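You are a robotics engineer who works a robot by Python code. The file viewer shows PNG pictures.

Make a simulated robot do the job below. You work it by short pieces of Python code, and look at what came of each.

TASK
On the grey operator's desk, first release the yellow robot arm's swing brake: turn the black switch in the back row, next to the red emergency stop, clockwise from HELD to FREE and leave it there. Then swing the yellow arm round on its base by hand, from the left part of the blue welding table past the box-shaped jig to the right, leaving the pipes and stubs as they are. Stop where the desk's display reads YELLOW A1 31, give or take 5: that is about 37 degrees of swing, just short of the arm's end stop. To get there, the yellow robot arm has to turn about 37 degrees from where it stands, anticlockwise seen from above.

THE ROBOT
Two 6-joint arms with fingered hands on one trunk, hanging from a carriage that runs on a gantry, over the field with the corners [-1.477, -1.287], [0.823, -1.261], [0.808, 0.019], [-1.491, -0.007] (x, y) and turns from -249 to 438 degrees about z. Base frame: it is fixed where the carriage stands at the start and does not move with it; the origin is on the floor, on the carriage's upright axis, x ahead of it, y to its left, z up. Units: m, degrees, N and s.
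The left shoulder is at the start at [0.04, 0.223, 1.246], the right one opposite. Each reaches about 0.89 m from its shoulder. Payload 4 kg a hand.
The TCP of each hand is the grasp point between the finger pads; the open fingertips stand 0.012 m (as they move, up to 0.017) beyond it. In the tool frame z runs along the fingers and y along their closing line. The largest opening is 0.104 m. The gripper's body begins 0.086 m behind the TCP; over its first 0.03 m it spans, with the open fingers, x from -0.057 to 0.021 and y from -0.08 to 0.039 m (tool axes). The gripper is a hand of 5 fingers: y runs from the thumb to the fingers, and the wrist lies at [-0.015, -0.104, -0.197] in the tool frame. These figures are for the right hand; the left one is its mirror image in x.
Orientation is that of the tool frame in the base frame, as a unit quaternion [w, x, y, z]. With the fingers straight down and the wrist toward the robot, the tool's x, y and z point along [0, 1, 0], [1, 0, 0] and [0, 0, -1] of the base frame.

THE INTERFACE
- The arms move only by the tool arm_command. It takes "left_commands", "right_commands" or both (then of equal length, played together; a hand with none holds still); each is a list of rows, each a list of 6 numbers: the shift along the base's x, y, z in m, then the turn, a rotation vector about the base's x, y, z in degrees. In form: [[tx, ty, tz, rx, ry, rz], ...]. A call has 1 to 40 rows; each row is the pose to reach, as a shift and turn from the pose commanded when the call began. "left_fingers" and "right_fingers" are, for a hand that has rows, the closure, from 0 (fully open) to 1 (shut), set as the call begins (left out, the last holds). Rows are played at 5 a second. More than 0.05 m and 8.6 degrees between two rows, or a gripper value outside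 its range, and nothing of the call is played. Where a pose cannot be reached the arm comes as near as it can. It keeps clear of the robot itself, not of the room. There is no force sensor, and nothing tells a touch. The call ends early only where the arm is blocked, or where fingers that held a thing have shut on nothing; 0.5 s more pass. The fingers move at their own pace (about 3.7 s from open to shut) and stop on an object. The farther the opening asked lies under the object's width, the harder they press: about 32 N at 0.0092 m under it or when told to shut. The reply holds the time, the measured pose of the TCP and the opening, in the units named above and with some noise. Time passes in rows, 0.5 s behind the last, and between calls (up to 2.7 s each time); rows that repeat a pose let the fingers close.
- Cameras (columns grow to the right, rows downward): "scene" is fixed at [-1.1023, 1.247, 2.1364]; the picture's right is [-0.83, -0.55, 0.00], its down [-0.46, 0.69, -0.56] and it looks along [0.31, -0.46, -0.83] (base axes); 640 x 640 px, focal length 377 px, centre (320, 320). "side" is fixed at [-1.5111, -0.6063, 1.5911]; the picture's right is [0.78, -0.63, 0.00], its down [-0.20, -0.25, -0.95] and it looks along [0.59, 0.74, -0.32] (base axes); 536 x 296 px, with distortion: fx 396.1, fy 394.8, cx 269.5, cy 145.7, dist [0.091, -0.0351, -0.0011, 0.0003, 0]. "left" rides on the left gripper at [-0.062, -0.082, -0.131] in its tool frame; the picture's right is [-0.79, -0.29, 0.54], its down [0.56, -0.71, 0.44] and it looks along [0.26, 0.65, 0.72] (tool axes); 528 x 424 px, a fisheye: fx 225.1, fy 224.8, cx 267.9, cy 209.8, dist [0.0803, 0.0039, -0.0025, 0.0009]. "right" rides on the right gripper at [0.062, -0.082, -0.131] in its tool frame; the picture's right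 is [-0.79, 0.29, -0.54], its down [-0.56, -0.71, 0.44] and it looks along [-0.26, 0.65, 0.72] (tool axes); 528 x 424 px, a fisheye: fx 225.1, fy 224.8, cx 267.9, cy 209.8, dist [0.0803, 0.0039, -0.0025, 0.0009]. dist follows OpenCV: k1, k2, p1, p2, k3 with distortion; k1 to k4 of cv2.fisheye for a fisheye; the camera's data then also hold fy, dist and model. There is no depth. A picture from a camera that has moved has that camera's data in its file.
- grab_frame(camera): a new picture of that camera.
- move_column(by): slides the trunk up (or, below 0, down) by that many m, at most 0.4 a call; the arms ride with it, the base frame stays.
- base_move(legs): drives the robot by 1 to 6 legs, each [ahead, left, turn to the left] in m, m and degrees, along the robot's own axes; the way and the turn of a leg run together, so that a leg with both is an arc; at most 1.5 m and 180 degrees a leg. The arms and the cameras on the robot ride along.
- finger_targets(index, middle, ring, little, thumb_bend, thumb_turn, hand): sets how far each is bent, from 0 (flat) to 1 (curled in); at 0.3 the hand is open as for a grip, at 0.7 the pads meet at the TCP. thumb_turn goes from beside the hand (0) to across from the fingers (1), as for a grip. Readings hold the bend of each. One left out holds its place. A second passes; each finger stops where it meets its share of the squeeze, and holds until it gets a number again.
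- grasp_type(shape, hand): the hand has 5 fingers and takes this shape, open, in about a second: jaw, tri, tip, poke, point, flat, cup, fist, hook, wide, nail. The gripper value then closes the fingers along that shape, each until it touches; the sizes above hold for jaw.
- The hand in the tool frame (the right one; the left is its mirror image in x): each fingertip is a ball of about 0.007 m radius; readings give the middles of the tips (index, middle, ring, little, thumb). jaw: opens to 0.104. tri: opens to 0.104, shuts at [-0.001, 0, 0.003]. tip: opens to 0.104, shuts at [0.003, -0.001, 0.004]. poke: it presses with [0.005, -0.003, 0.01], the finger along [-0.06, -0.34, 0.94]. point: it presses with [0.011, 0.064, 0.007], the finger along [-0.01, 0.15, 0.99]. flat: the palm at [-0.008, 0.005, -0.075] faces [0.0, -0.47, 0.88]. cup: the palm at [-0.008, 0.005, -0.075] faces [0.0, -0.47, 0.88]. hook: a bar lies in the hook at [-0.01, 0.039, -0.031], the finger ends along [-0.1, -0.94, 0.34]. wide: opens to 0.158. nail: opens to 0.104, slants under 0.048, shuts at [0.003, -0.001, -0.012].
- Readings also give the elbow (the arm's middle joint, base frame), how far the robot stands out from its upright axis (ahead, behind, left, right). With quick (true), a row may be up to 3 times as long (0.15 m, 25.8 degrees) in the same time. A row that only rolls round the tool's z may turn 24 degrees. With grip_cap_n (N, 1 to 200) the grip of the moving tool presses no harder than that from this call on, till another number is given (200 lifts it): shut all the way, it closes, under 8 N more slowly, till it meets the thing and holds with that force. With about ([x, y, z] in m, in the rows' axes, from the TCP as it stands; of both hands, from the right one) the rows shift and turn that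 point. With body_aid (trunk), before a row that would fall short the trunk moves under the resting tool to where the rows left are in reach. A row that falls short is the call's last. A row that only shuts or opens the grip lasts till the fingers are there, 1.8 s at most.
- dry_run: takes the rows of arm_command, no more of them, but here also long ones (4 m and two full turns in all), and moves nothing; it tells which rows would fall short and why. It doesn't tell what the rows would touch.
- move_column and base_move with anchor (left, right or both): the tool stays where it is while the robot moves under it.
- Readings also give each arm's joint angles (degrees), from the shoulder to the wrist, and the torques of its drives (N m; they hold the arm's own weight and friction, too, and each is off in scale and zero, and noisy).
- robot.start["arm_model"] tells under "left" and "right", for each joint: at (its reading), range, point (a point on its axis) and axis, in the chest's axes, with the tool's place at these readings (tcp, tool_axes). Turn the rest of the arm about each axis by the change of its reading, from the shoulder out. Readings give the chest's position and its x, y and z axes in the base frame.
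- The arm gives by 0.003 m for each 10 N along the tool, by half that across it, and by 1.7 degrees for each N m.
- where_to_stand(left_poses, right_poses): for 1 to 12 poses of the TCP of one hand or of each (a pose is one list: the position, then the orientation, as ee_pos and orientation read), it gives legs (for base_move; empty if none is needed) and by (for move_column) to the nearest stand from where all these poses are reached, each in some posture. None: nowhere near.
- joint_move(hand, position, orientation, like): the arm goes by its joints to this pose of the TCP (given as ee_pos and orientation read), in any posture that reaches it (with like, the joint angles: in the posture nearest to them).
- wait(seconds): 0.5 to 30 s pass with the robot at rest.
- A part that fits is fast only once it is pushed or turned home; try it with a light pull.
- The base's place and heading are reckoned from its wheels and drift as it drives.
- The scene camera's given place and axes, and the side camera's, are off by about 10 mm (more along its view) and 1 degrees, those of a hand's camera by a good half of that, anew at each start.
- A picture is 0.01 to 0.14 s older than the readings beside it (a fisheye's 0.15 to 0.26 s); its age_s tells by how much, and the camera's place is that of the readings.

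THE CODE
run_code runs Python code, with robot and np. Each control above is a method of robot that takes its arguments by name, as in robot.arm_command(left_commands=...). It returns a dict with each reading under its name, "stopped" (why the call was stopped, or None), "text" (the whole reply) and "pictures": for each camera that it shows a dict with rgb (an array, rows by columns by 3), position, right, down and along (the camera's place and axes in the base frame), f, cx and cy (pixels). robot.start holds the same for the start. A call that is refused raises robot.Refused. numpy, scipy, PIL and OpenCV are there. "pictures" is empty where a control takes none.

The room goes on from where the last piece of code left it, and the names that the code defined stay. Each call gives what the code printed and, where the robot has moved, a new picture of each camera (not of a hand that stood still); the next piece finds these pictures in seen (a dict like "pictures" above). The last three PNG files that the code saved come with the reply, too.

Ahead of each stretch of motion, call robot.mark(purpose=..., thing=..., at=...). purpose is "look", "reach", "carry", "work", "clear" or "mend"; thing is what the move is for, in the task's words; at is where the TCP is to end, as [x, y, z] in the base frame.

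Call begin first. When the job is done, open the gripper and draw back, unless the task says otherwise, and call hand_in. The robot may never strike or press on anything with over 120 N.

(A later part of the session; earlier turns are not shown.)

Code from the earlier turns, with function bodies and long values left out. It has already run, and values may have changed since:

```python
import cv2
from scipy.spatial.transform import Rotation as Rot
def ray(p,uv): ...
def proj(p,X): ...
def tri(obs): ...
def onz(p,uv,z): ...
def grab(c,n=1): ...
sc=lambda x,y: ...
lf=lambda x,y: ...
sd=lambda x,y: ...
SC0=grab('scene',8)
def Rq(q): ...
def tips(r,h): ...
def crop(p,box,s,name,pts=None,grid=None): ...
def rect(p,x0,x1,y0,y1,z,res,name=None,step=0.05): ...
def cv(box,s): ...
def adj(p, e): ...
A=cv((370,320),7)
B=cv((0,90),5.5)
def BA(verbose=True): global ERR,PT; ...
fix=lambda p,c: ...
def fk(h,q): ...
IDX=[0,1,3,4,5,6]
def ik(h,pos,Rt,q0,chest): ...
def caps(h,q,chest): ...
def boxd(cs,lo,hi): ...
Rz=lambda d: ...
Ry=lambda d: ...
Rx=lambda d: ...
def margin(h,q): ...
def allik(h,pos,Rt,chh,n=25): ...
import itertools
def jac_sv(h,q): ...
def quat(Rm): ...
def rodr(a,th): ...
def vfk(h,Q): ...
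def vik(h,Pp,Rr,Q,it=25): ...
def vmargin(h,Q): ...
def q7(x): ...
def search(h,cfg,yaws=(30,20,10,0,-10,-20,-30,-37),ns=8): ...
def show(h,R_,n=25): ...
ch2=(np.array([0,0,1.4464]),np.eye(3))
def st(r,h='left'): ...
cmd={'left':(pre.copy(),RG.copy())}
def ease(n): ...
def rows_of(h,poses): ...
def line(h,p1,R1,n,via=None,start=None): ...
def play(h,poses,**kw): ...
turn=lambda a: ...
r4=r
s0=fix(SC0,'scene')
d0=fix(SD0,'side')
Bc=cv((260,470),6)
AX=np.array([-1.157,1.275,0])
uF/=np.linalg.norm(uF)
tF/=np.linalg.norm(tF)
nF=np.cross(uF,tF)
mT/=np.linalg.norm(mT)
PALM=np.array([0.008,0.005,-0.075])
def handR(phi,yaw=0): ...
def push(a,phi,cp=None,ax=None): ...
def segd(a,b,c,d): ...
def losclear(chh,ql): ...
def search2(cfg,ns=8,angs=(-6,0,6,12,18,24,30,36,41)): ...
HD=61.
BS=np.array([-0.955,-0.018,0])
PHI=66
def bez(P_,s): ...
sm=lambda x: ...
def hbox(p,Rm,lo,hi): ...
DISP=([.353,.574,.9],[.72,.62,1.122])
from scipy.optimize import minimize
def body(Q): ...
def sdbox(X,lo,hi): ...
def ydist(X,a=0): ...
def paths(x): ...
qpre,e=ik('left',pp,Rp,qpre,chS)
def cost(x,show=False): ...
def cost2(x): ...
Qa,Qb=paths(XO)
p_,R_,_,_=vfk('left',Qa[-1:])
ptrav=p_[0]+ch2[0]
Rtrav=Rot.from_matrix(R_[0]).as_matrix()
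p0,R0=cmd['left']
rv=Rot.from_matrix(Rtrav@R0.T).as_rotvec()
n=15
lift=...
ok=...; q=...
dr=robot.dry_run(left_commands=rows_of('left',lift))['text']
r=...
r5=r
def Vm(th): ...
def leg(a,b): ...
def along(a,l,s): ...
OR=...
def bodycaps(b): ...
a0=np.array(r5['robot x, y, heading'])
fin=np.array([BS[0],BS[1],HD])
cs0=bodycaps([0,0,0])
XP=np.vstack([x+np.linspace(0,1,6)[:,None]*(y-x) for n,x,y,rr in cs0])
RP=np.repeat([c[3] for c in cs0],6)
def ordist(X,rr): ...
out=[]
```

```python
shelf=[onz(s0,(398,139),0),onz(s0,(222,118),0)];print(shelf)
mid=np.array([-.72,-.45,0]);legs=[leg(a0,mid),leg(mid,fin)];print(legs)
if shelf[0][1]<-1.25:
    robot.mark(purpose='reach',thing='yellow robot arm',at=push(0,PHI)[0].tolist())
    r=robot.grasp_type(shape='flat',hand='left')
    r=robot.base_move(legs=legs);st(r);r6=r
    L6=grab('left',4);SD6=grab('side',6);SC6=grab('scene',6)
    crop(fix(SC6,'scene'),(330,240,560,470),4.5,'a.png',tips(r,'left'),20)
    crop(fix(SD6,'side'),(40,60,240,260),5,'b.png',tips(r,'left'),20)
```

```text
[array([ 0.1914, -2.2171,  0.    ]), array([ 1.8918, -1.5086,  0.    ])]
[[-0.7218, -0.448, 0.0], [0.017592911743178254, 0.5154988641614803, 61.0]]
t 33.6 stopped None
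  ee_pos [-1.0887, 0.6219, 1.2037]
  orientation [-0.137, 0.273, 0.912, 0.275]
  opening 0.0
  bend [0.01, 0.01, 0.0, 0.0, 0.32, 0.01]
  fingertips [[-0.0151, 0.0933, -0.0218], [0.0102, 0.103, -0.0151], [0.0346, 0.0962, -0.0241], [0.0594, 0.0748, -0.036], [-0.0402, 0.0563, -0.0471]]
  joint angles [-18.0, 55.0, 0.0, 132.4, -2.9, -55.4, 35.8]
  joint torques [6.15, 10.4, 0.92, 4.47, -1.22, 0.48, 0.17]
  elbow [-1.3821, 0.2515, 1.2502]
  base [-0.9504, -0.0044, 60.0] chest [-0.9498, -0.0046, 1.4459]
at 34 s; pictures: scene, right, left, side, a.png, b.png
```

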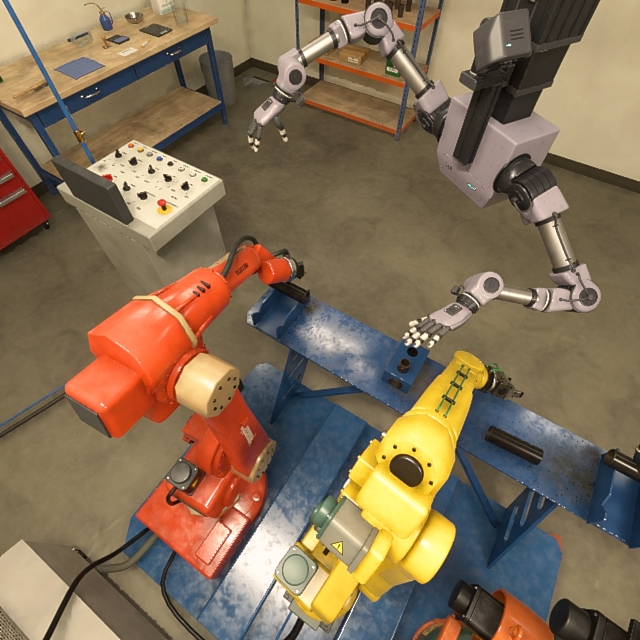

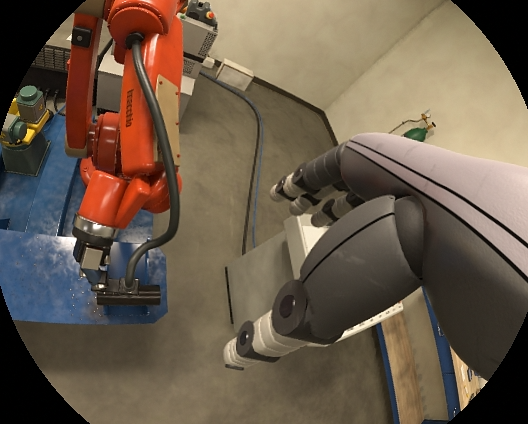

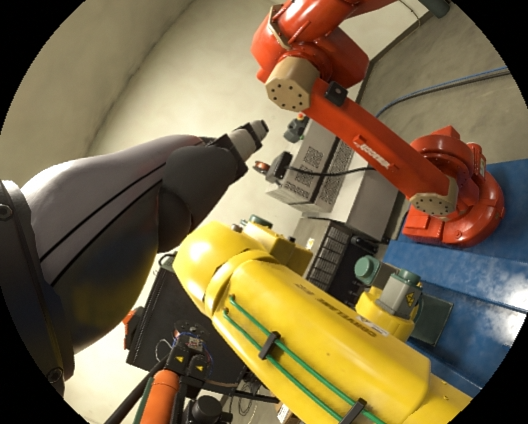

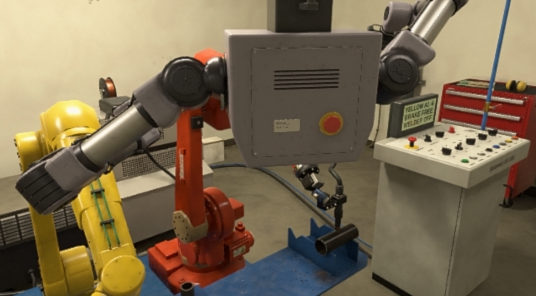

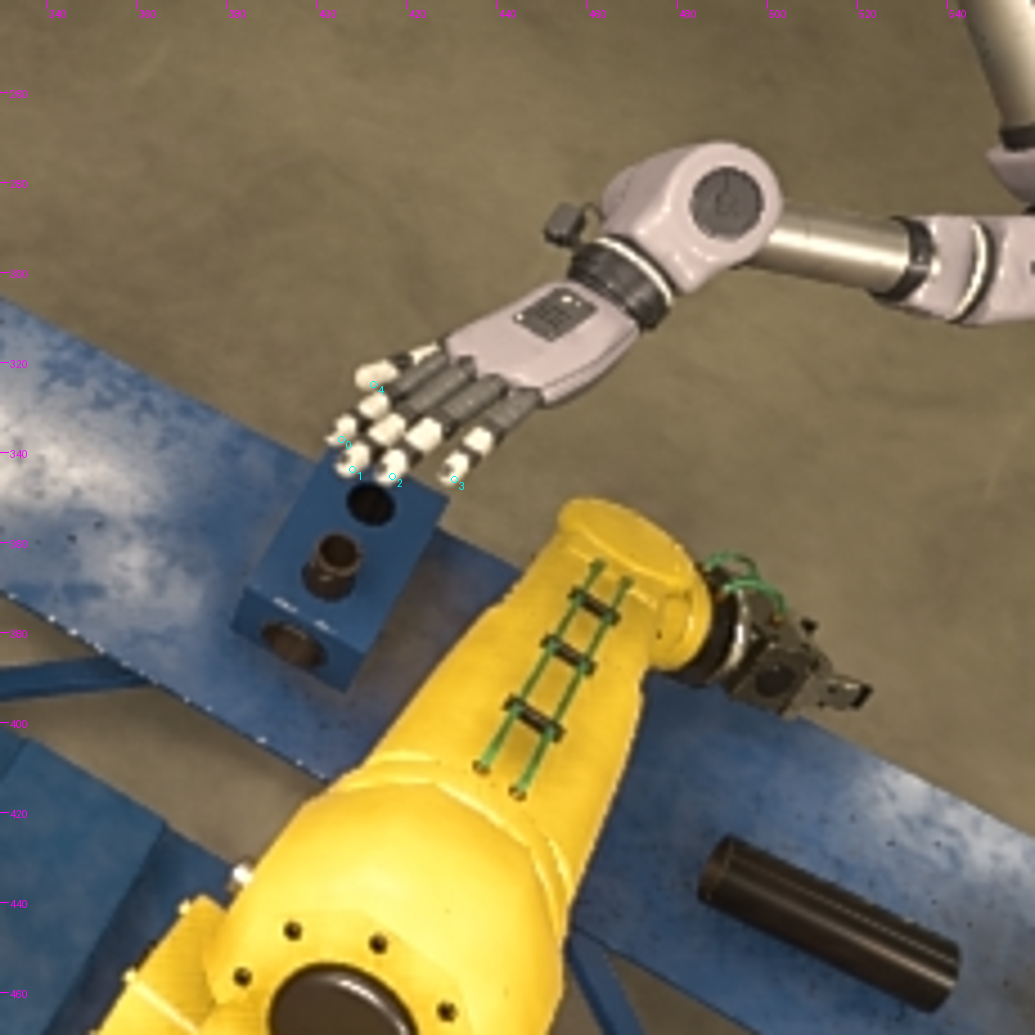

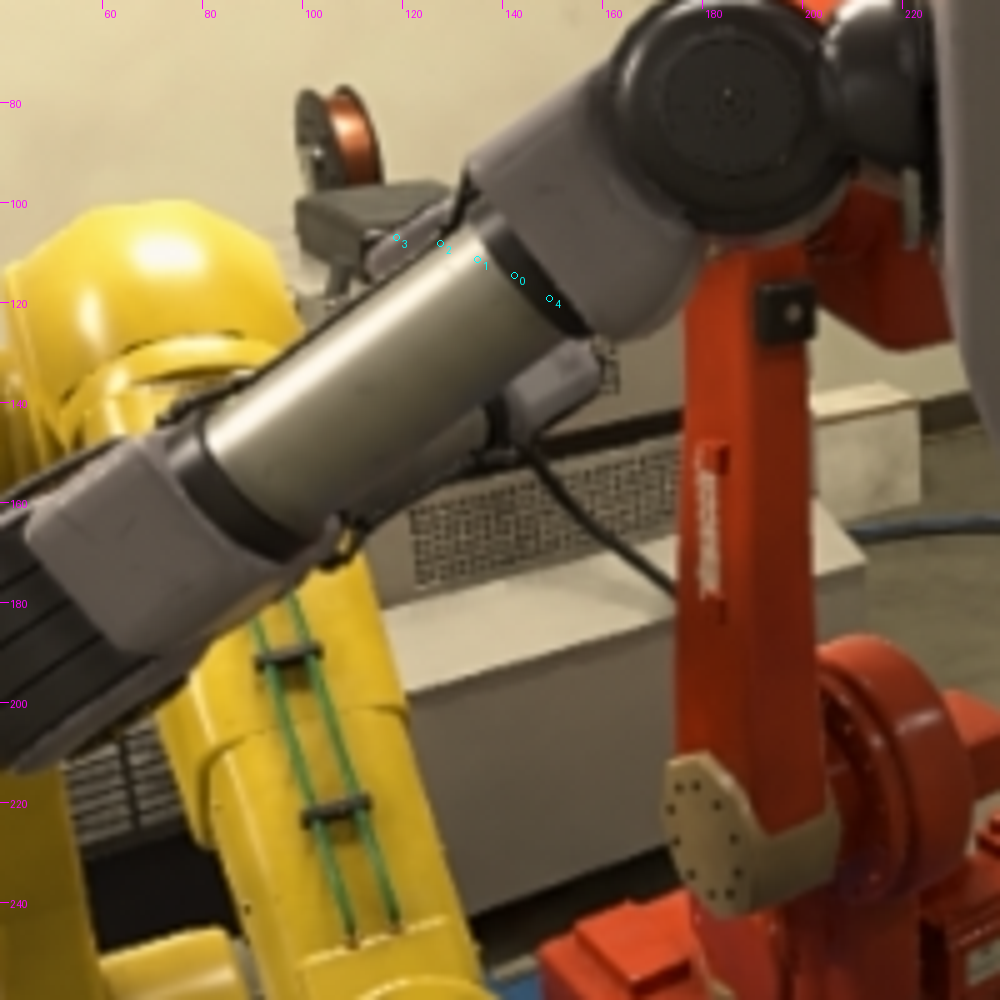

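```python
l6=fix(L6,'left');R6=grab('right',4)
crop(l6,(160,210,480,424),3.6,'a.png',[PT[n] for n in('cl1','cl2','h1','h2')]+[AX+[0,0,z] for z in(.05,.2,.35,.5)],20)
crop(R6,(0,70,80,190),8,'b.png',[AX+[0,0,z] for z in(.05,.2,.35,.5)],20)
def loc(X): return (np.array(X)-PT['cl2'])@np.stack([uF,tF,nF],1)
def onplane(p,uv,X0,nrm):
    o,d=ray(p,uv);return o+d*((X0-o)@nrm)/(d@nrm)
for nn in(-.03,-.05,-.07):
    print(nn,'scene -x edge',[loc(onplane(s0,A(*u),PT['cl2']+nn*nF,nF))[:2].round(3) for u in[(620,810),(690,640),(718,545),(722,495),(732,450)]])
    print(nn,'side -x edge',[loc(onplane(d0,B(*u),PT['cl2']+nn*nF,nF))[:2].round(3) for u in[(322,400),(362,540),(432,750),(492,880),(538,1000)]])
    print(nn,'side +x edge',[loc(onplane(d0,B(*u),PT['cl2']+nn*nF,nF))[:2].round(3) for u in[(580,320),(635,490),(668,610),(710,770),(748,900)]])
```

```text
-0.03 scene -x edge [array([-0.211, -0.066]), array([-0.047, -0.067]), array([ 0.06 , -0.064]), array([ 0.116, -0.057]), array([ 0.175, -0.054])]
-0.03 side -x edge [array([-0.15 , -0.077]), array([-0.052, -0.077]), array([ 0.086, -0.071]), array([ 0.167, -0.06 ]), array([ 0.238, -0.055])]
-0.03 side +x edge [array([-0.176,  0.068]), array([-0.047,  0.066]), array([0.038, 0.062]), array([0.142, 0.056]), array([0.222, 0.054])]
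-0.05 scene -x edge [array([-0.173, -0.07 ]), array([-0.002, -0.072]), array([ 0.109, -0.068]), array([ 0.167, -0.061]), array([ 0.228, -0.058])]
-0.05 side -x edge [array([-0.164, -0.075]), array([-0.064, -0.075]), array([ 0.076, -0.069]), array([ 0.159, -0.058]), array([ 0.231, -0.052])]
-0.05 side +x edge [array([-0.19 ,  0.073]), array([-0.058,  0.071]), array([0.027, 0.066]), array([0.133, 0.06 ]), array([0.214, 0.058])]
-0.07 scene -x edge [array([-0.135, -0.075]), array([ 0.042, -0.076]), array([ 0.157, -0.073]), array([ 0.218, -0.066]), array([ 0.281, -0.062])]
-0.07 side -x edge [array([-0.177, -0.073]), array([-0.076, -0.073]), array([ 0.066, -0.067]), array([ 0.151, -0.056]), array([ 0.224, -0.05 ])]
-0.07 side +x edge [array([-0.204,  0.077]), array([-0.07 ,  0.075]), array([0.017, 0.071]), array([0.125, 0.065]), array([0.207, 0.062])]
at 34 s; pictures: a.png, b.png
```

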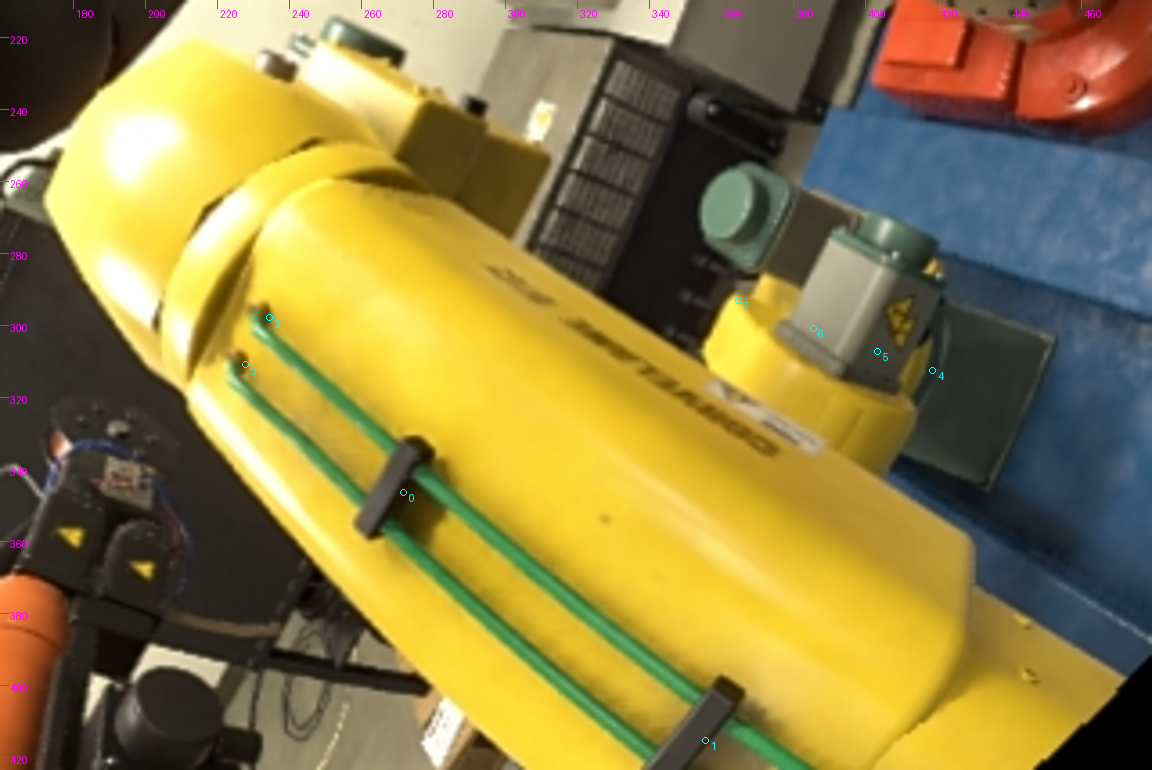

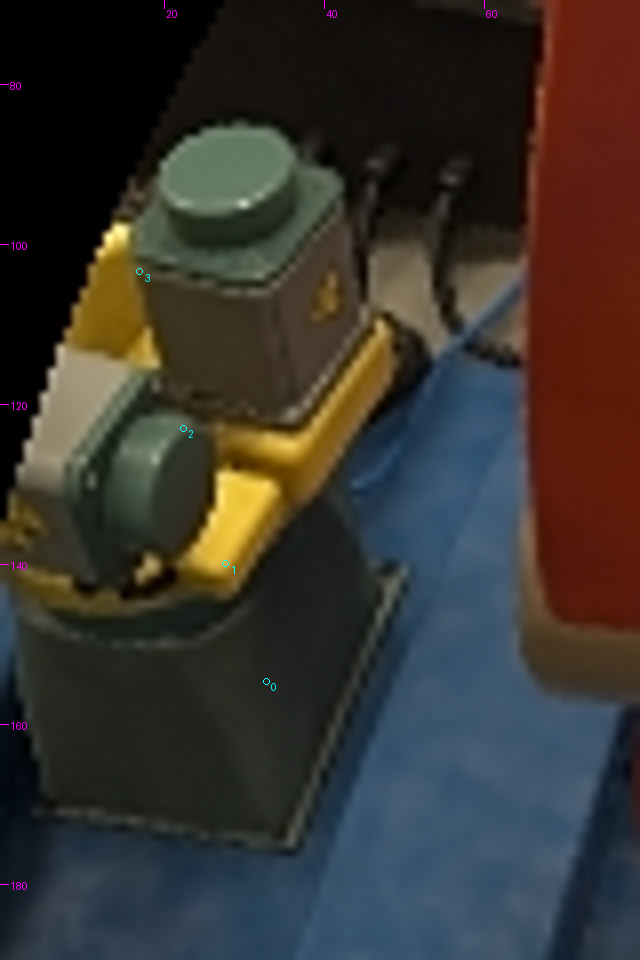

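```python
U=cv((160,210),3.6);W=cv((0,70),8)
print('front right corner',tri([(l6,U(1055,337)),(R6,W(297,847))]),'front left',tri([(l6,U(988,490)),(R6,W(35,805))]))
print('back right',tri([(s0,Bc(138,757)),(R6,W(405,567))]))
for z in(.05,.08,.11):
    c=[onz(l6,U(1055,337),z),onz(l6,U(988,490),z),onz(s0,Bc(138,757),z),onz(s0,Bc(408,977),z)];print(z,np.array(c)[:,:2].ravel(),np.mean(c,0), [onz(R6,W(*u),z)[:2] for u in((297,847),(35,805),(405,567))])
for nm,u in(('logo a',(490,270)),('logo b',(778,450)),('shell end top',(945,680)),('shell end low',(970,545)),('low edge',(700,345)),('low edge2',(450,200)),('bolt',(1030,675)),('bolt2',(1023,621))):
    print(nm,loc(onplane(l6,U(*u),PT['cl2']+0.07*tF,tF)))
print(tri([(l6,U(393,482)),(s0,A(551,556)),(d0,B(483,387))]),PT['cl1'])
```

```text
front right corner (array([-1.0419,  1.0796,  0.1067]), [0.0059, 0.0059]) front left (array([-1.2597,  1.0651,  0.1309]), [0.0064, 0.0064])
back right (array([-1.0531,  1.3936,  0.0922]), [0.0092, 0.0092])
0.05 [-1.041   1.1029 -1.2733  1.1004 -1.0444  1.402  -1.2812  1.3988] [-1.16    1.2511  0.05  ] [array([-1.0693,  1.1199]), array([-1.3124,  1.1203]), array([-1.0805,  1.4215])]
0.08 [-1.0419  1.0871 -1.2683  1.0847 -1.0452  1.3998 -1.2787  1.3967] [-1.1585  1.2421  0.08  ] [array([-1.0552,  1.1022]), array([-1.2933,  1.1026]), array([-1.0662,  1.3976])]
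0.11 [-1.0428  1.0713 -1.2634  1.0689 -1.0461  1.3976 -1.2762  1.3946] [-1.1571  1.2331  0.11  ] [array([-1.041 ,  1.0845]), array([-1.2741,  1.0849]), array([-1.0518,  1.3737])]
logo a [-0.1497  0.07   -0.0393]
logo b [-0.0314  0.07   -0.0456]
shell end top [0.0289 0.07   0.043 ]
shell end low [ 0.0377  0.07   -0.0651]
low edge [-0.0849  0.07   -0.1233]
low edge2 [-0.2165  0.07   -0.1032]
bolt [0.0523 0.07   0.0137]
bolt2 [ 0.0533  0.07   -0.0215]
(array([-1.2007,  0.7025,  1.1276]), [0.0024, 0.0007, 0.0024]) [-1.2012  0.7007  1.1257]
at 34 s; pictures: none, as the robot has not moved
```

```python
AX=np.array([-1.157,1.24,0]);CP=PT['cl2']-0.025*uF-0.072*tF-0.052*nF
def ydist(X,a=0):
    Y=((X-AX)@Rz(a)+AX-PT['cl2'])@np.stack([uF,tF,nF],1)
    return np.minimum.reduce([sdbox(Y,[-.25,-.053,-.11],[.315,.053,-.02])-.02,sdbox(Y,[.21,-.25,-.2],[.37,.06,-.03]),sdbox(Y,[-.6,-.1,-.3],[-.24,.1,.03])])
def chest(r):
    a=np.array(r['chest axes']);return np.array(r['chest position']),Rz(np.degrees(np.arctan2(a[0][1],a[0][0])))
chS=chest(r6);print(chS)
q=qpre
for a in(-4.5,0,10,20,30,37,40):
    q,e=ik('left',*push(a,PHI),q,chS);print(a,q.round(),round(e,4))
pp,Rp=push(-4.5,PHI);qpre,e=ik('left',pp,Rp,qpre,chS)
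cmd['left']=(np.array(r6['left_ee_pos']),Rq(r6['left_orientation']).as_matrix())
qc,e=ik('left',*cmd['left'],r6['left_joint angles'],chS)
s_=ease(28)[:,None];Q=(1-s_)**2*qc[IDX]+2*s_*(1-s_)*np.array([20,80,74,-8,-41,85.])+s_**2*qpre[IDX]
X,rr=body(Q);d=(ydist(X@chS[1].T+chS[0])-rr).min(1);print(d.round(3))
p_,R_,_,_=vfk('left',Q);ps=[(chS[1]@p+chS[0],Rot.from_matrix(chS[1]@Rm).as_matrix()) for p,Rm in zip(p_,R_)]
stp=np.array([[np.linalg.norm(b[0]-a[0]),np.degrees(Rot.from_matrix(b[1]@a[1].T).magnitude())] for a,b in zip([cmd['left']]+ps,ps)]).max(0);print(stp)
dr=robot.dry_run(left_commands=rows_of('left',ps+[push(a,PHI) for a in np.arange(0,41,4)]))['text'];print(dr)
if d.min()>0.02 and d[:-5].min()>0.033 and 'every row is in reach' in dr and stp[0]<.05 and stp[1]<8.6:
    robot.mark(purpose='reach',thing='yellow robot arm',at=pp.tolist())
    r=play('left',ps);r7=r
    L7=grab('left',3);SC7=grab('scene',6)
    crop(fix(SC7,'scene'),(380,300,600,520),4.5,'a.png',tips(r,'left'),20)
    crop(fix(L7,'left'),(0,0,528,424),2,'b.png',[PT[n] for n in('cl1','cl2','h1','h2')]+[CP],40)
```

```text
(array([-0.9498, -0.0046,  1.4459]), array([[ 0.4977, -0.8673,  0.    ],
       [ 0.8673,  0.4977,  0.    ],
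       [ 0.    ,  0.    ,  1.    ]]))
-4.5 [ -1.  60.   0.  69.  91. -57.  75.] 0.0
0 [ -7.  59.   0.  82.  82. -51.  92.] 0.0
10 [ -4.  44.   0.  94.  51. -56. 120.] 0.0
20 [  8.  23.   0.  93.  25. -67. 130.] 0.0
30 [ 21.   7.   0.  79.   4. -66. 138.] 0.0
37 [ 32.  -0.   0.  61.  -9. -60. 149.] 0.0
40 [ 38.  -2.   0.  50. -14. -56. 155.] 0.0
[0.089 0.085 0.08  0.076 0.068 0.062 0.054 0.052 0.05  0.048 0.044 0.037
 0.033 0.042 0.045 0.053 0.055 0.054 0.05  0.051 0.046 0.046 0.052 0.05
 0.041 0.035 0.029 0.026]
[0.0339 8.4032]
every row is in reach
left fingertips at the last pose, as now bent (base frame): [[-0.908, 0.775, 0.942], [-0.897, 0.761, 0.921], [-0.886, 0.736, 0.92], [-0.868, 0.71, 0.933], [-0.915, 0.776, 0.993]]
at 34 s; pictures: scene, side
```

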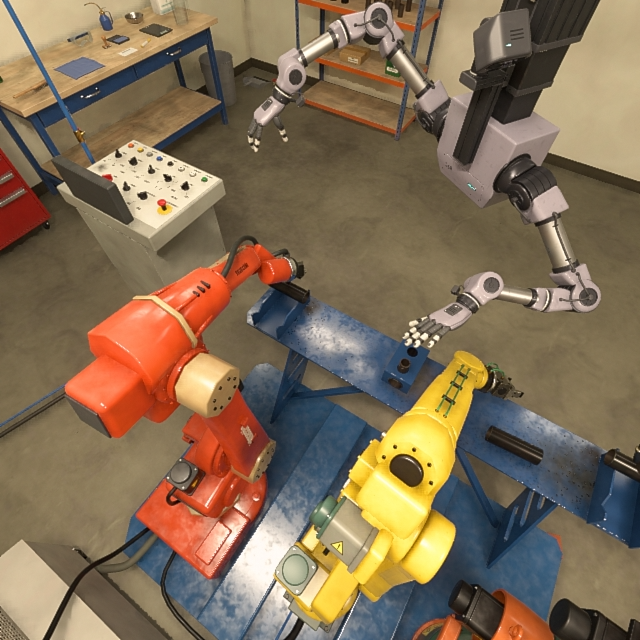

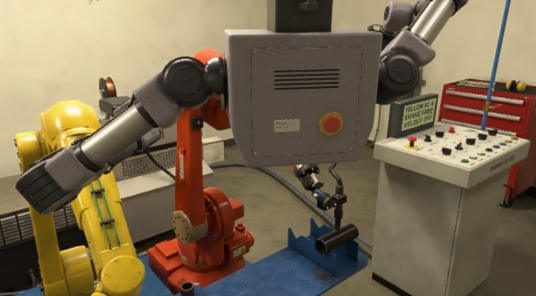

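```python
s_=ease(32)[:,None]
def mk(v): return (1-s_)**2*qc[IDX]+2*s_*(1-s_)*v+s_**2*qpre[IDX]
def c3(v):
    Q=mk(v);X,rr=body(Q);d=(ydist(X@chS[1].T+chS[0])-rr).min(1)
    return (np.diff(X[:,[5,9,22,28]],axis=0)**2).sum()*7+600*(np.maximum(0,np.minimum(.058,.026+.2*(1-s_[:,0]))-d)**2).sum()+5e-4*(np.diff(Q,axis=0)**2).sum()+.003*((np.maximum(0,Q[:,1]-69)**2).sum()+(np.maximum(0,Q[:,4]+35)**2).sum())
v=minimize(c3,[24,80,69,-12,-39,89.],method='L-BFGS-B',options=dict(eps=1e-4)).x;print(v)
Q=mk(v);X,rr=body(Q);d=(ydist(X@chS[1].T+chS[0])-rr).min(1);print(d.round(3))
p_,R_,_,_=vfk('left',Q);ps=[(chS[1]@p+chS[0],Rot.from_matrix(chS[1]@Rm).as_matrix()) for p,Rm in zip(p_,R_)]
stp=np.array([[np.linalg.norm(b[0]-a[0]),np.degrees(Rot.from_matrix(b[1]@a[1].T).magnitude())] for a,b in zip([cmd['left']]+ps,ps)]).max(0);print(stp)
dr=robot.dry_run(left_commands=rows_of('left',ps))['text'];print(dr)
if d.min()>0.02 and d[:-7].min()>0.04 and 'every row is in reach' in dr and stp[0]<.05 and stp[1]<8.6:
    robot.mark(purpose='reach',thing='yellow robot arm',at=pp.tolist())
    r=play('left',ps);r7=r
    L7=grab('left',3);SC7=grab('scene',6)
    crop(fix(SC7,'scene'),(380,300,600,520),4.5,'a.png',tips(r,'left'),20)
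    crop(fix(L7,'left'),(0,0,528,424),2,'b.png',[PT[n] for n in('cl1','cl2','h1','h2')]+[CP],40)
```

```text
[ 32.4228  81.0514  65.5354   5.8735 -37.2389  87.3562]
[0.089 0.086 0.081 0.076 0.071 0.066 0.059 0.057 0.058 0.059 0.059 0.059
 0.058 0.057 0.068 0.072 0.076 0.081 0.081 0.079 0.073 0.065 0.057 0.056
 0.047 0.046 0.053 0.046 0.039 0.033 0.028 0.026]
[0.0331 6.8454]
every row is in reach
left fingertips at the last pose, as now bent (base frame): [[-1.304, 0.735, 0.942], [-1.306, 0.717, 0.921], [-1.316, 0.691, 0.92], [-1.321, 0.66, 0.933], [-1.309, 0.74, 0.993]]
t 40.5 stopped None
  ee_pos [-1.2507, 0.6825, 1.0018]
  orientation [0.461, -0.46, 0.71, -0.268]
  opening 0.0
  bend [0.01, 0.01, 0.0, 0.0, 0.32, 0.01]
  fingertips [[-0.0151, 0.0933, -0.0218], [0.0102, 0.103, -0.0151], [0.0346, 0.0962, -0.0241], [0.0594, 0.0748, -0.036], [-0.0402, 0.0563, -0.0471]]
  joint angles [-1.9, 59.7, 0.0, 69.7, 90.8, -56.6, 75.6]
  joint torques [7.41, 18.42, 0.89, 3.15, -0.34, 0.47, 0.04]
  elbow [-1.3702, 0.313, 1.2727]
  base [-0.9508, -0.0042, 60.1] chest [-0.95, -0.0045, 1.4459]
  err mm [ 0.2  0.1 -0.9] deg [0.1 0.1 0. ]
at 40 s; pictures: scene, left, side, a.png, b.png
```

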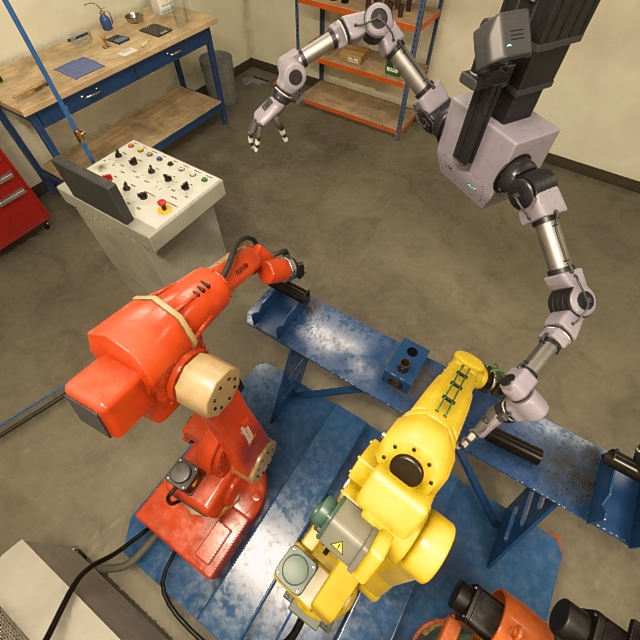

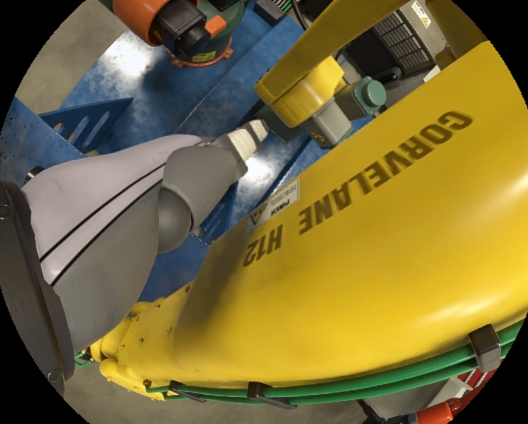

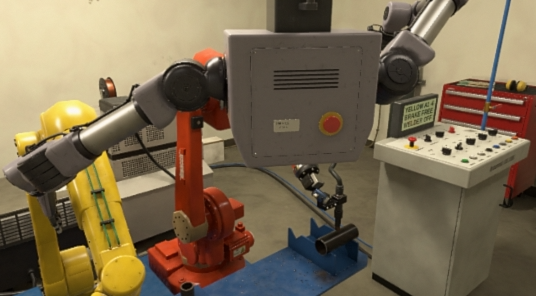

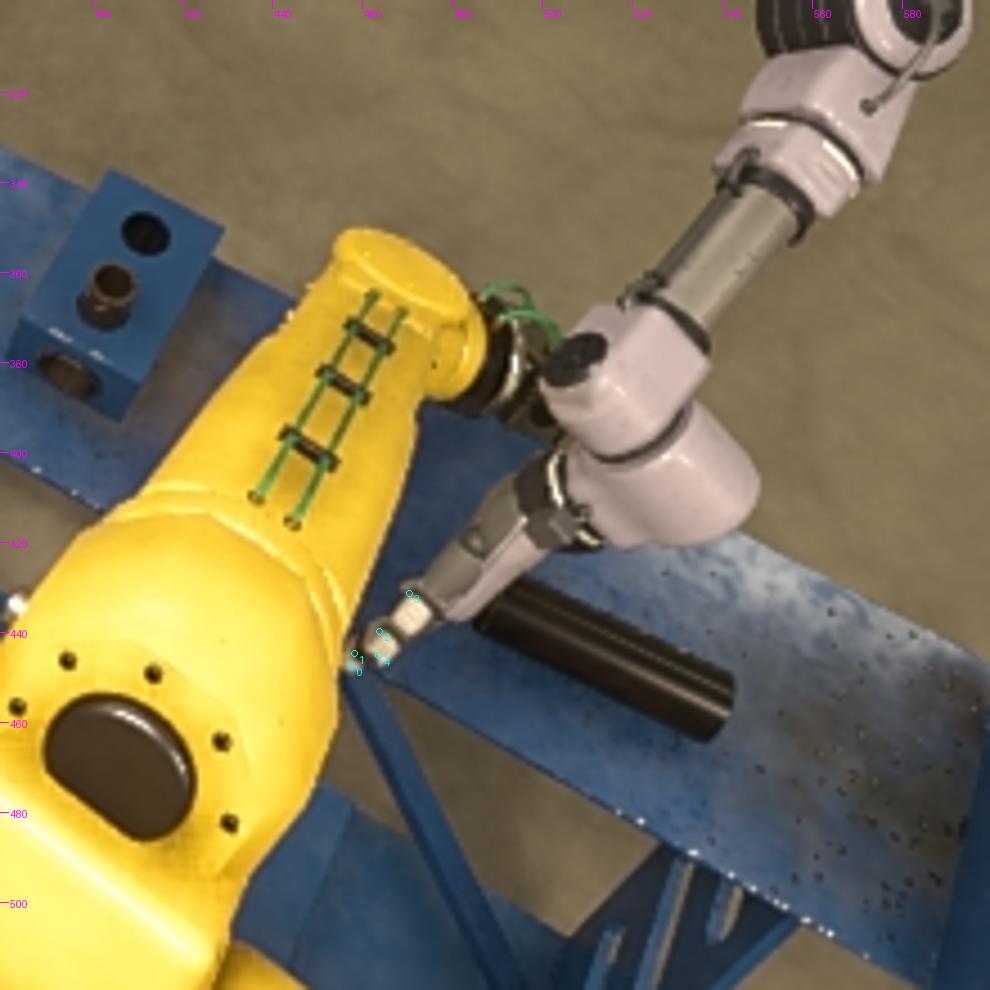

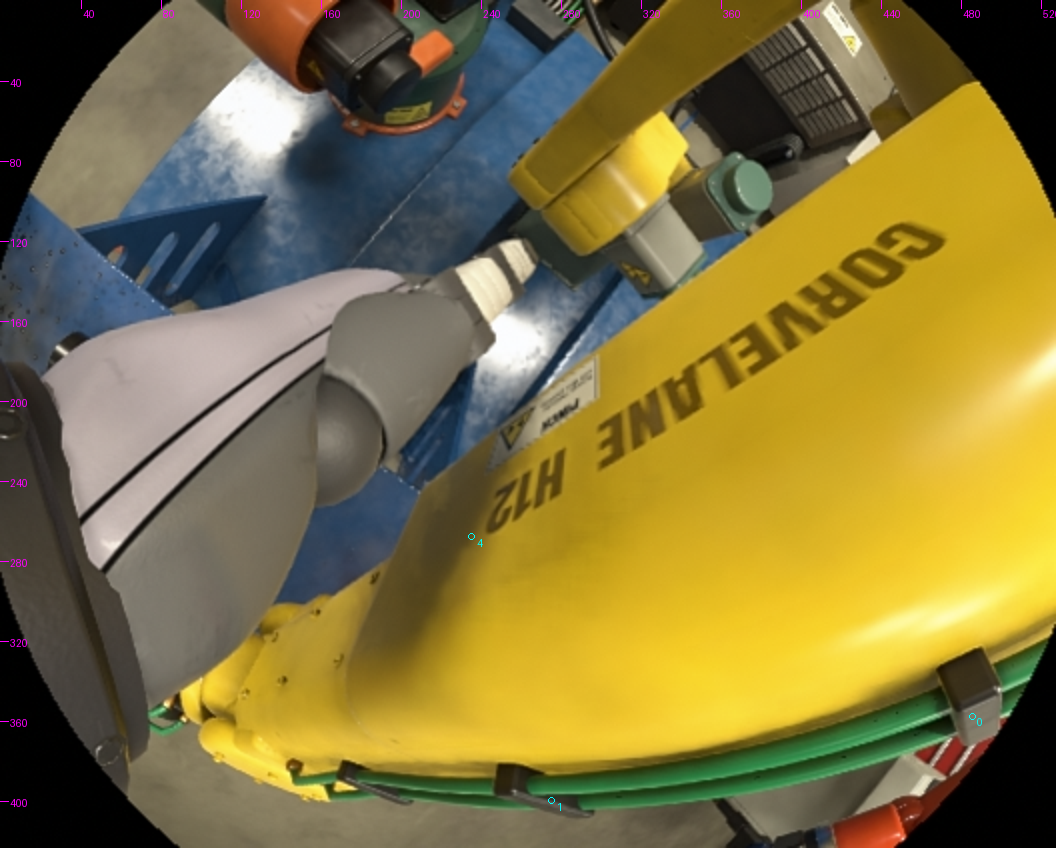

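```python
robot.mark(purpose='work',thing='yellow robot arm',at=push(37,PHI)[0].tolist())
r=play('left',[push(-4.5+7*s,PHI) for s in ease(12)]);r8=r
SC8=grab('scene',6);SD8=grab('side',10)
# swing angle from the scene camera: match the forearm's top (hoses and clamps) turned about the axis
gu,gt=np.meshgrid(np.arange(-.22,.2,.002),np.arange(-.03,.0301,.0015));GX=PT['cl2']+gu.ravel()[:,None]*uF+gt.ravel()[:,None]*tF
def samp(p,X):
    uv=proj(s0,X).astype(np.float32);return cv2.remap(p['rgb'][:,:,0].astype(np.float32),uv[:,0].reshape(gu.shape),uv[:,1].reshape(gu.shape),cv2.INTER_LINEAR).ravel()
ref=samp(SC0,GX)
def swing(p):
    f=lambda x:-np.corrcoef(ref,samp(p,(GX-AX)@Rz(x[0]).T+AX+[x[1]/100,x[2]/100,0]))[0,1]
    best=min((f([a,*(Rz(a)@[0,k,0])[:2]]),a,k) for a in np.arange(-3,48,.25) for k in(-1,0,1))
    x0=np.array([best[1],*(Rz(best[1])@[0,best[2],0])[:2]]);s=minimize(f,x0,method='Nelder-Mead',options=dict(initial_simplex=np.vstack([x0,x0+.2*np.eye(3)])));return best,s.x,s.fun
print(swing(SC8))
def force(r,r0,h='left'):
    t,Rt,p,a=fk(h,r[h+'_joint angles']);c,Rc=chest(r);X=t+Rt@PALM;Jt=np.array([np.cross(a[i],X-p[i])@(Rt@mT) for i in IDX])
    dt=(np.array(r[h+'_joint torques'])-r0[h+'_joint torques'])[IDX];return Jt,dt,Jt@dt/(Jt@Jt)
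print(force(r8,r7))
crop(SD8,(385,90,445,145),14,'b.png')
```

```text
t 43.3 stopped None
  ee_pos [-1.2014, 0.6775, 1.0035]
  orientation [0.484, -0.509, 0.669, -0.244]
  opening 0.0
  bend [0.02, 0.01, 0.0, 0.0, 0.7, 0.0]
  fingertips [[-0.015, 0.0929, -0.0201], [0.0102, 0.103, -0.0151], [0.0346, 0.0962, -0.0241], [0.0591, 0.076, -0.0373], [-0.039, 0.0573, -0.0476]]
  joint angles [-8.7, 57.9, 0.0, 84.6, 78.9, -48.5, 99.3]
  joint torques [13.62, 7.54, 1.02, 18.24, 2.94, 0.83, -1.18]
  elbow [-1.3753, 0.2913, 1.2637]
  base [-0.9508, -0.0042, 60.1] chest [-0.9541, -0.004, 1.4465]
  err mm [-19.2   2.4   0.8] deg [-0.5 -1.2  1.2]
((np.float64(-0.9783122361757242), np.float64(0.5), 0), array([ 0.4969, -0.033 , -0.0277]), np.float64(-0.9810491013074262))
(array([ 0.209 , -0.2793,  0.4021,  0.1237,  0.022 , -0.0064]), array([  6.21, -10.88,  15.09,   3.28,   0.36,  -1.22]), np.float64(36.18136288852165))
at 43 s; pictures: scene, right, left, side, b.png
```

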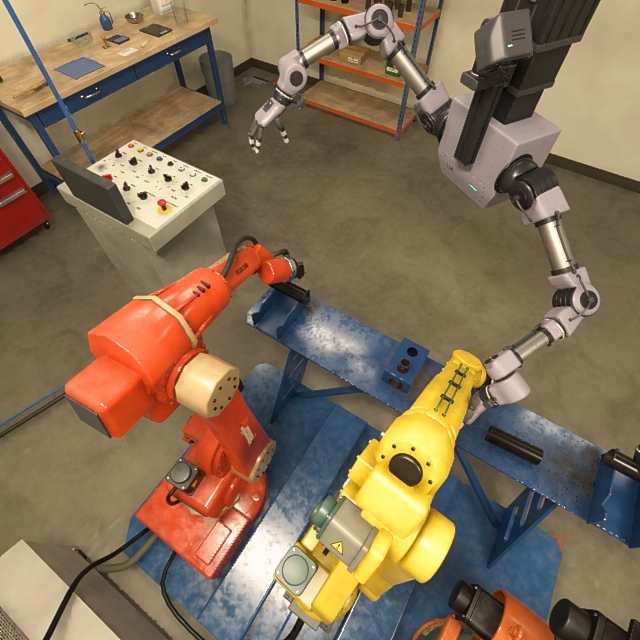

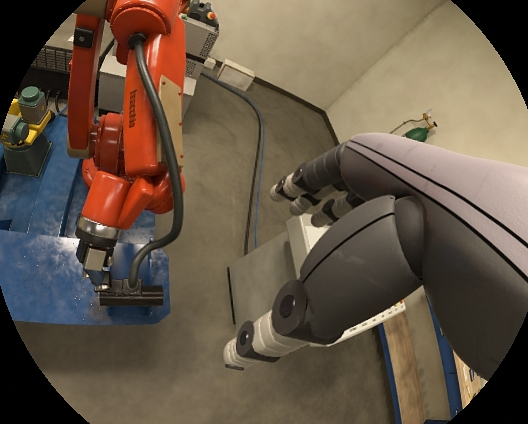

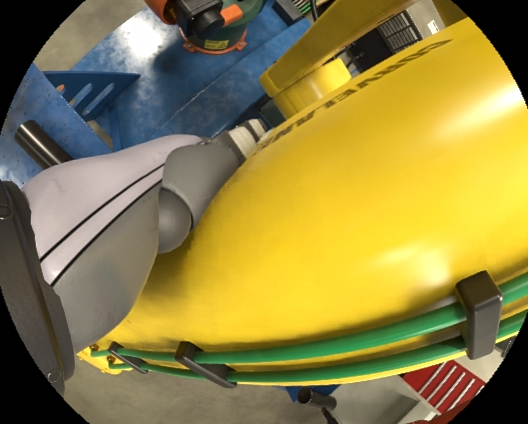

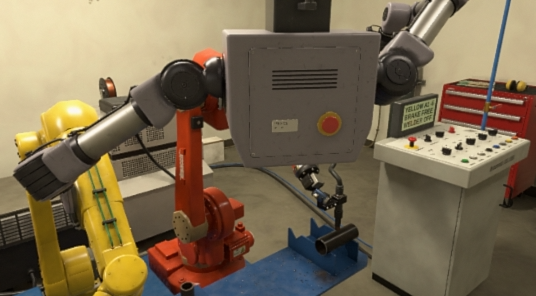

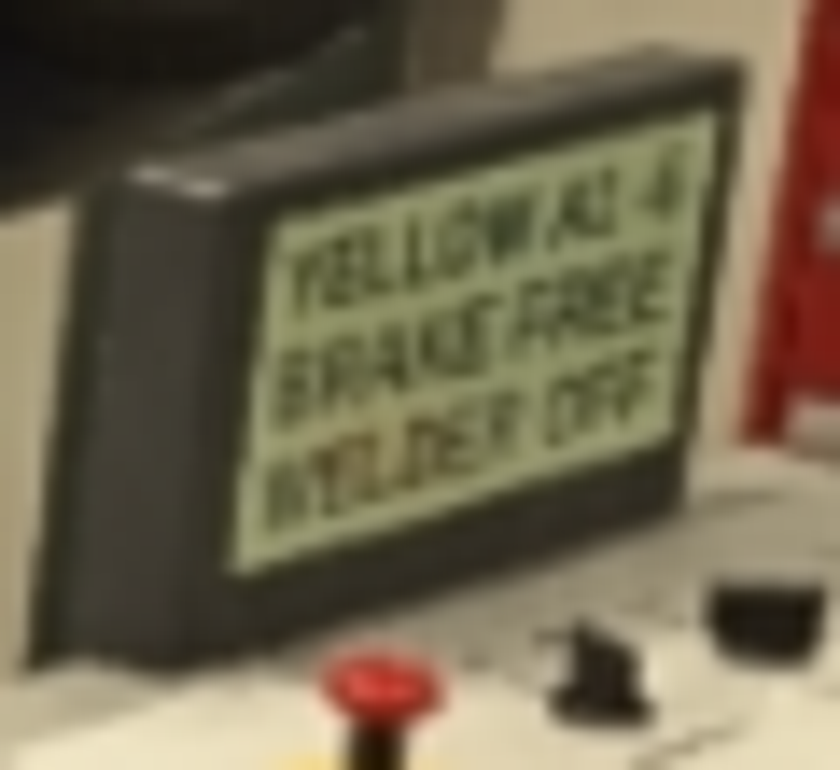

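```python
r=play('left',[push(2.5+2*s,PHI) for s in ease(5)]);r9=r
SC9=grab('scene',6)
print(swing(SC9));print(force(r9,r7))
```

```text
t 44.8 stopped None
  ee_pos [-1.1787, 0.6767, 1.0032]
  orientation [0.485, -0.522, 0.662, -0.232]
  opening 0.0
  bend [0.0, 0.01, 0.0, 0.0, 0.7, 0.02]
  fingertips [[-0.0151, 0.095, -0.0219], [0.0102, 0.103, -0.0151], [0.0346, 0.0962, -0.0241], [0.0594, 0.0731, -0.035], [-0.0396, 0.0566, -0.0462]]
  joint angles [-8.7, 55.3, 0.0, 88.6, 70.9, -48.8, 107.2]
  joint torques [11.6, 5.62, 0.92, 15.93, 2.74, 1.06, -0.97]
  elbow [-1.3686, 0.2828, 1.2488]
  base [-0.9507, -0.0042, 60.1] chest [-0.9539, -0.0039, 1.4466]
  err mm [-16.2   2.1   0.5] deg [-0.4 -0.6  1.3]
((np.float64(-0.9599860375071917), np.float64(3.0), 0), array([ 2.9624, -0.0648, -0.0196]), np.float64(-0.9804154205549498))
(array([ 0.2183, -0.2749,  0.3923,  0.116 ,  0.0428, -0.0064]), array([  4.19, -12.8 ,  12.78,   3.08,   0.59,  -1.01]), np.float64(33.63351762946983))
at 45 s; pictures: scene, left, side
```

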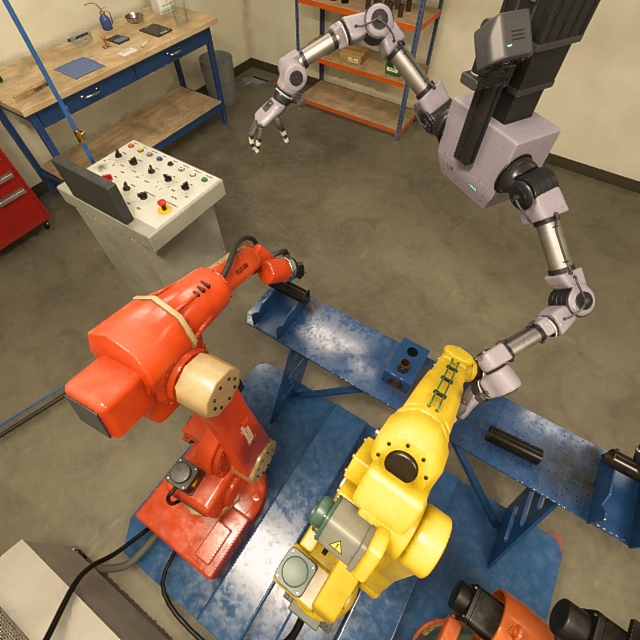

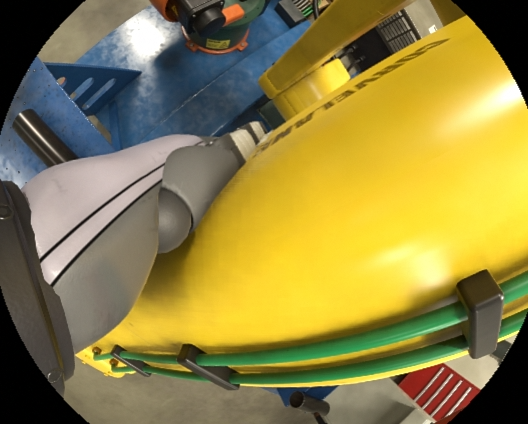

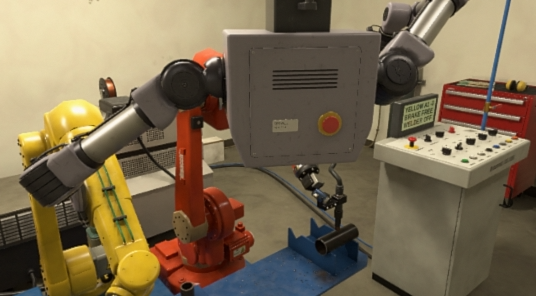

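```python
k=np.arange(40)+.5;vv=sm(k/6)*sm((40-k)/9);s_=np.cumsum(vv)/vv.sum()
ps=[push(4.5+(38.2-4.5)*s,PHI) for s in s_]
r=play('left',ps);r10=r
SC10=grab('scene',6);SD10=grab('side',16)
print(swing(SC10));print(force(r10,r7))
crop(SD10,(385,90,445,145),14,'b.png')
crop(SC10,(220,240,640,640),2.4,'a.png')
```

```text
t 53.3 stopped None
  ee_pos [-0.8631, 0.755, 0.9991]
  orientation [-0.532, 0.689, -0.487, 0.075]
  opening 0.0
  bend [0.0, 0.01, 0.0, 0.0, 0.7, 0.0]
  fingertips [[-0.0149, 0.0961, -0.0248], [0.0102, 0.103, -0.0151], [0.0346, 0.0962, -0.0241], [0.0594, 0.0731, -0.035], [-0.0397, 0.057, -0.0467]]
  joint angles [31.2, -1.1, 0.0, 61.2, -11.4, -59.1, 152.0]
  joint torques [27.37, -9.91, 0.86, 9.79, 0.78, 4.86, -0.94]
  elbow [-1.0152, 0.317, 1.1657]
  base [-0.9508, -0.0042, 60.1] chest [-0.9543, -0.0053, 1.4467]
  err mm [-15.2 -11.5  -3.6] deg [ 0.6 -0.   1.2]
((np.float64(-0.9429155259310665), np.float64(36.25), 0), array([35.9975,  0.3737, -0.0349]), np.float64(-0.9794140050933626))
(array([ 0.3851, -0.333 ,  0.1287,  0.0579,  0.1347, -0.0064]), array([ 19.96, -28.33,   6.64,   1.12,   4.39,  -0.98]), np.float64(62.68918585105609))
at 53 s; pictures: scene, left, side, b.png, a.png
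```

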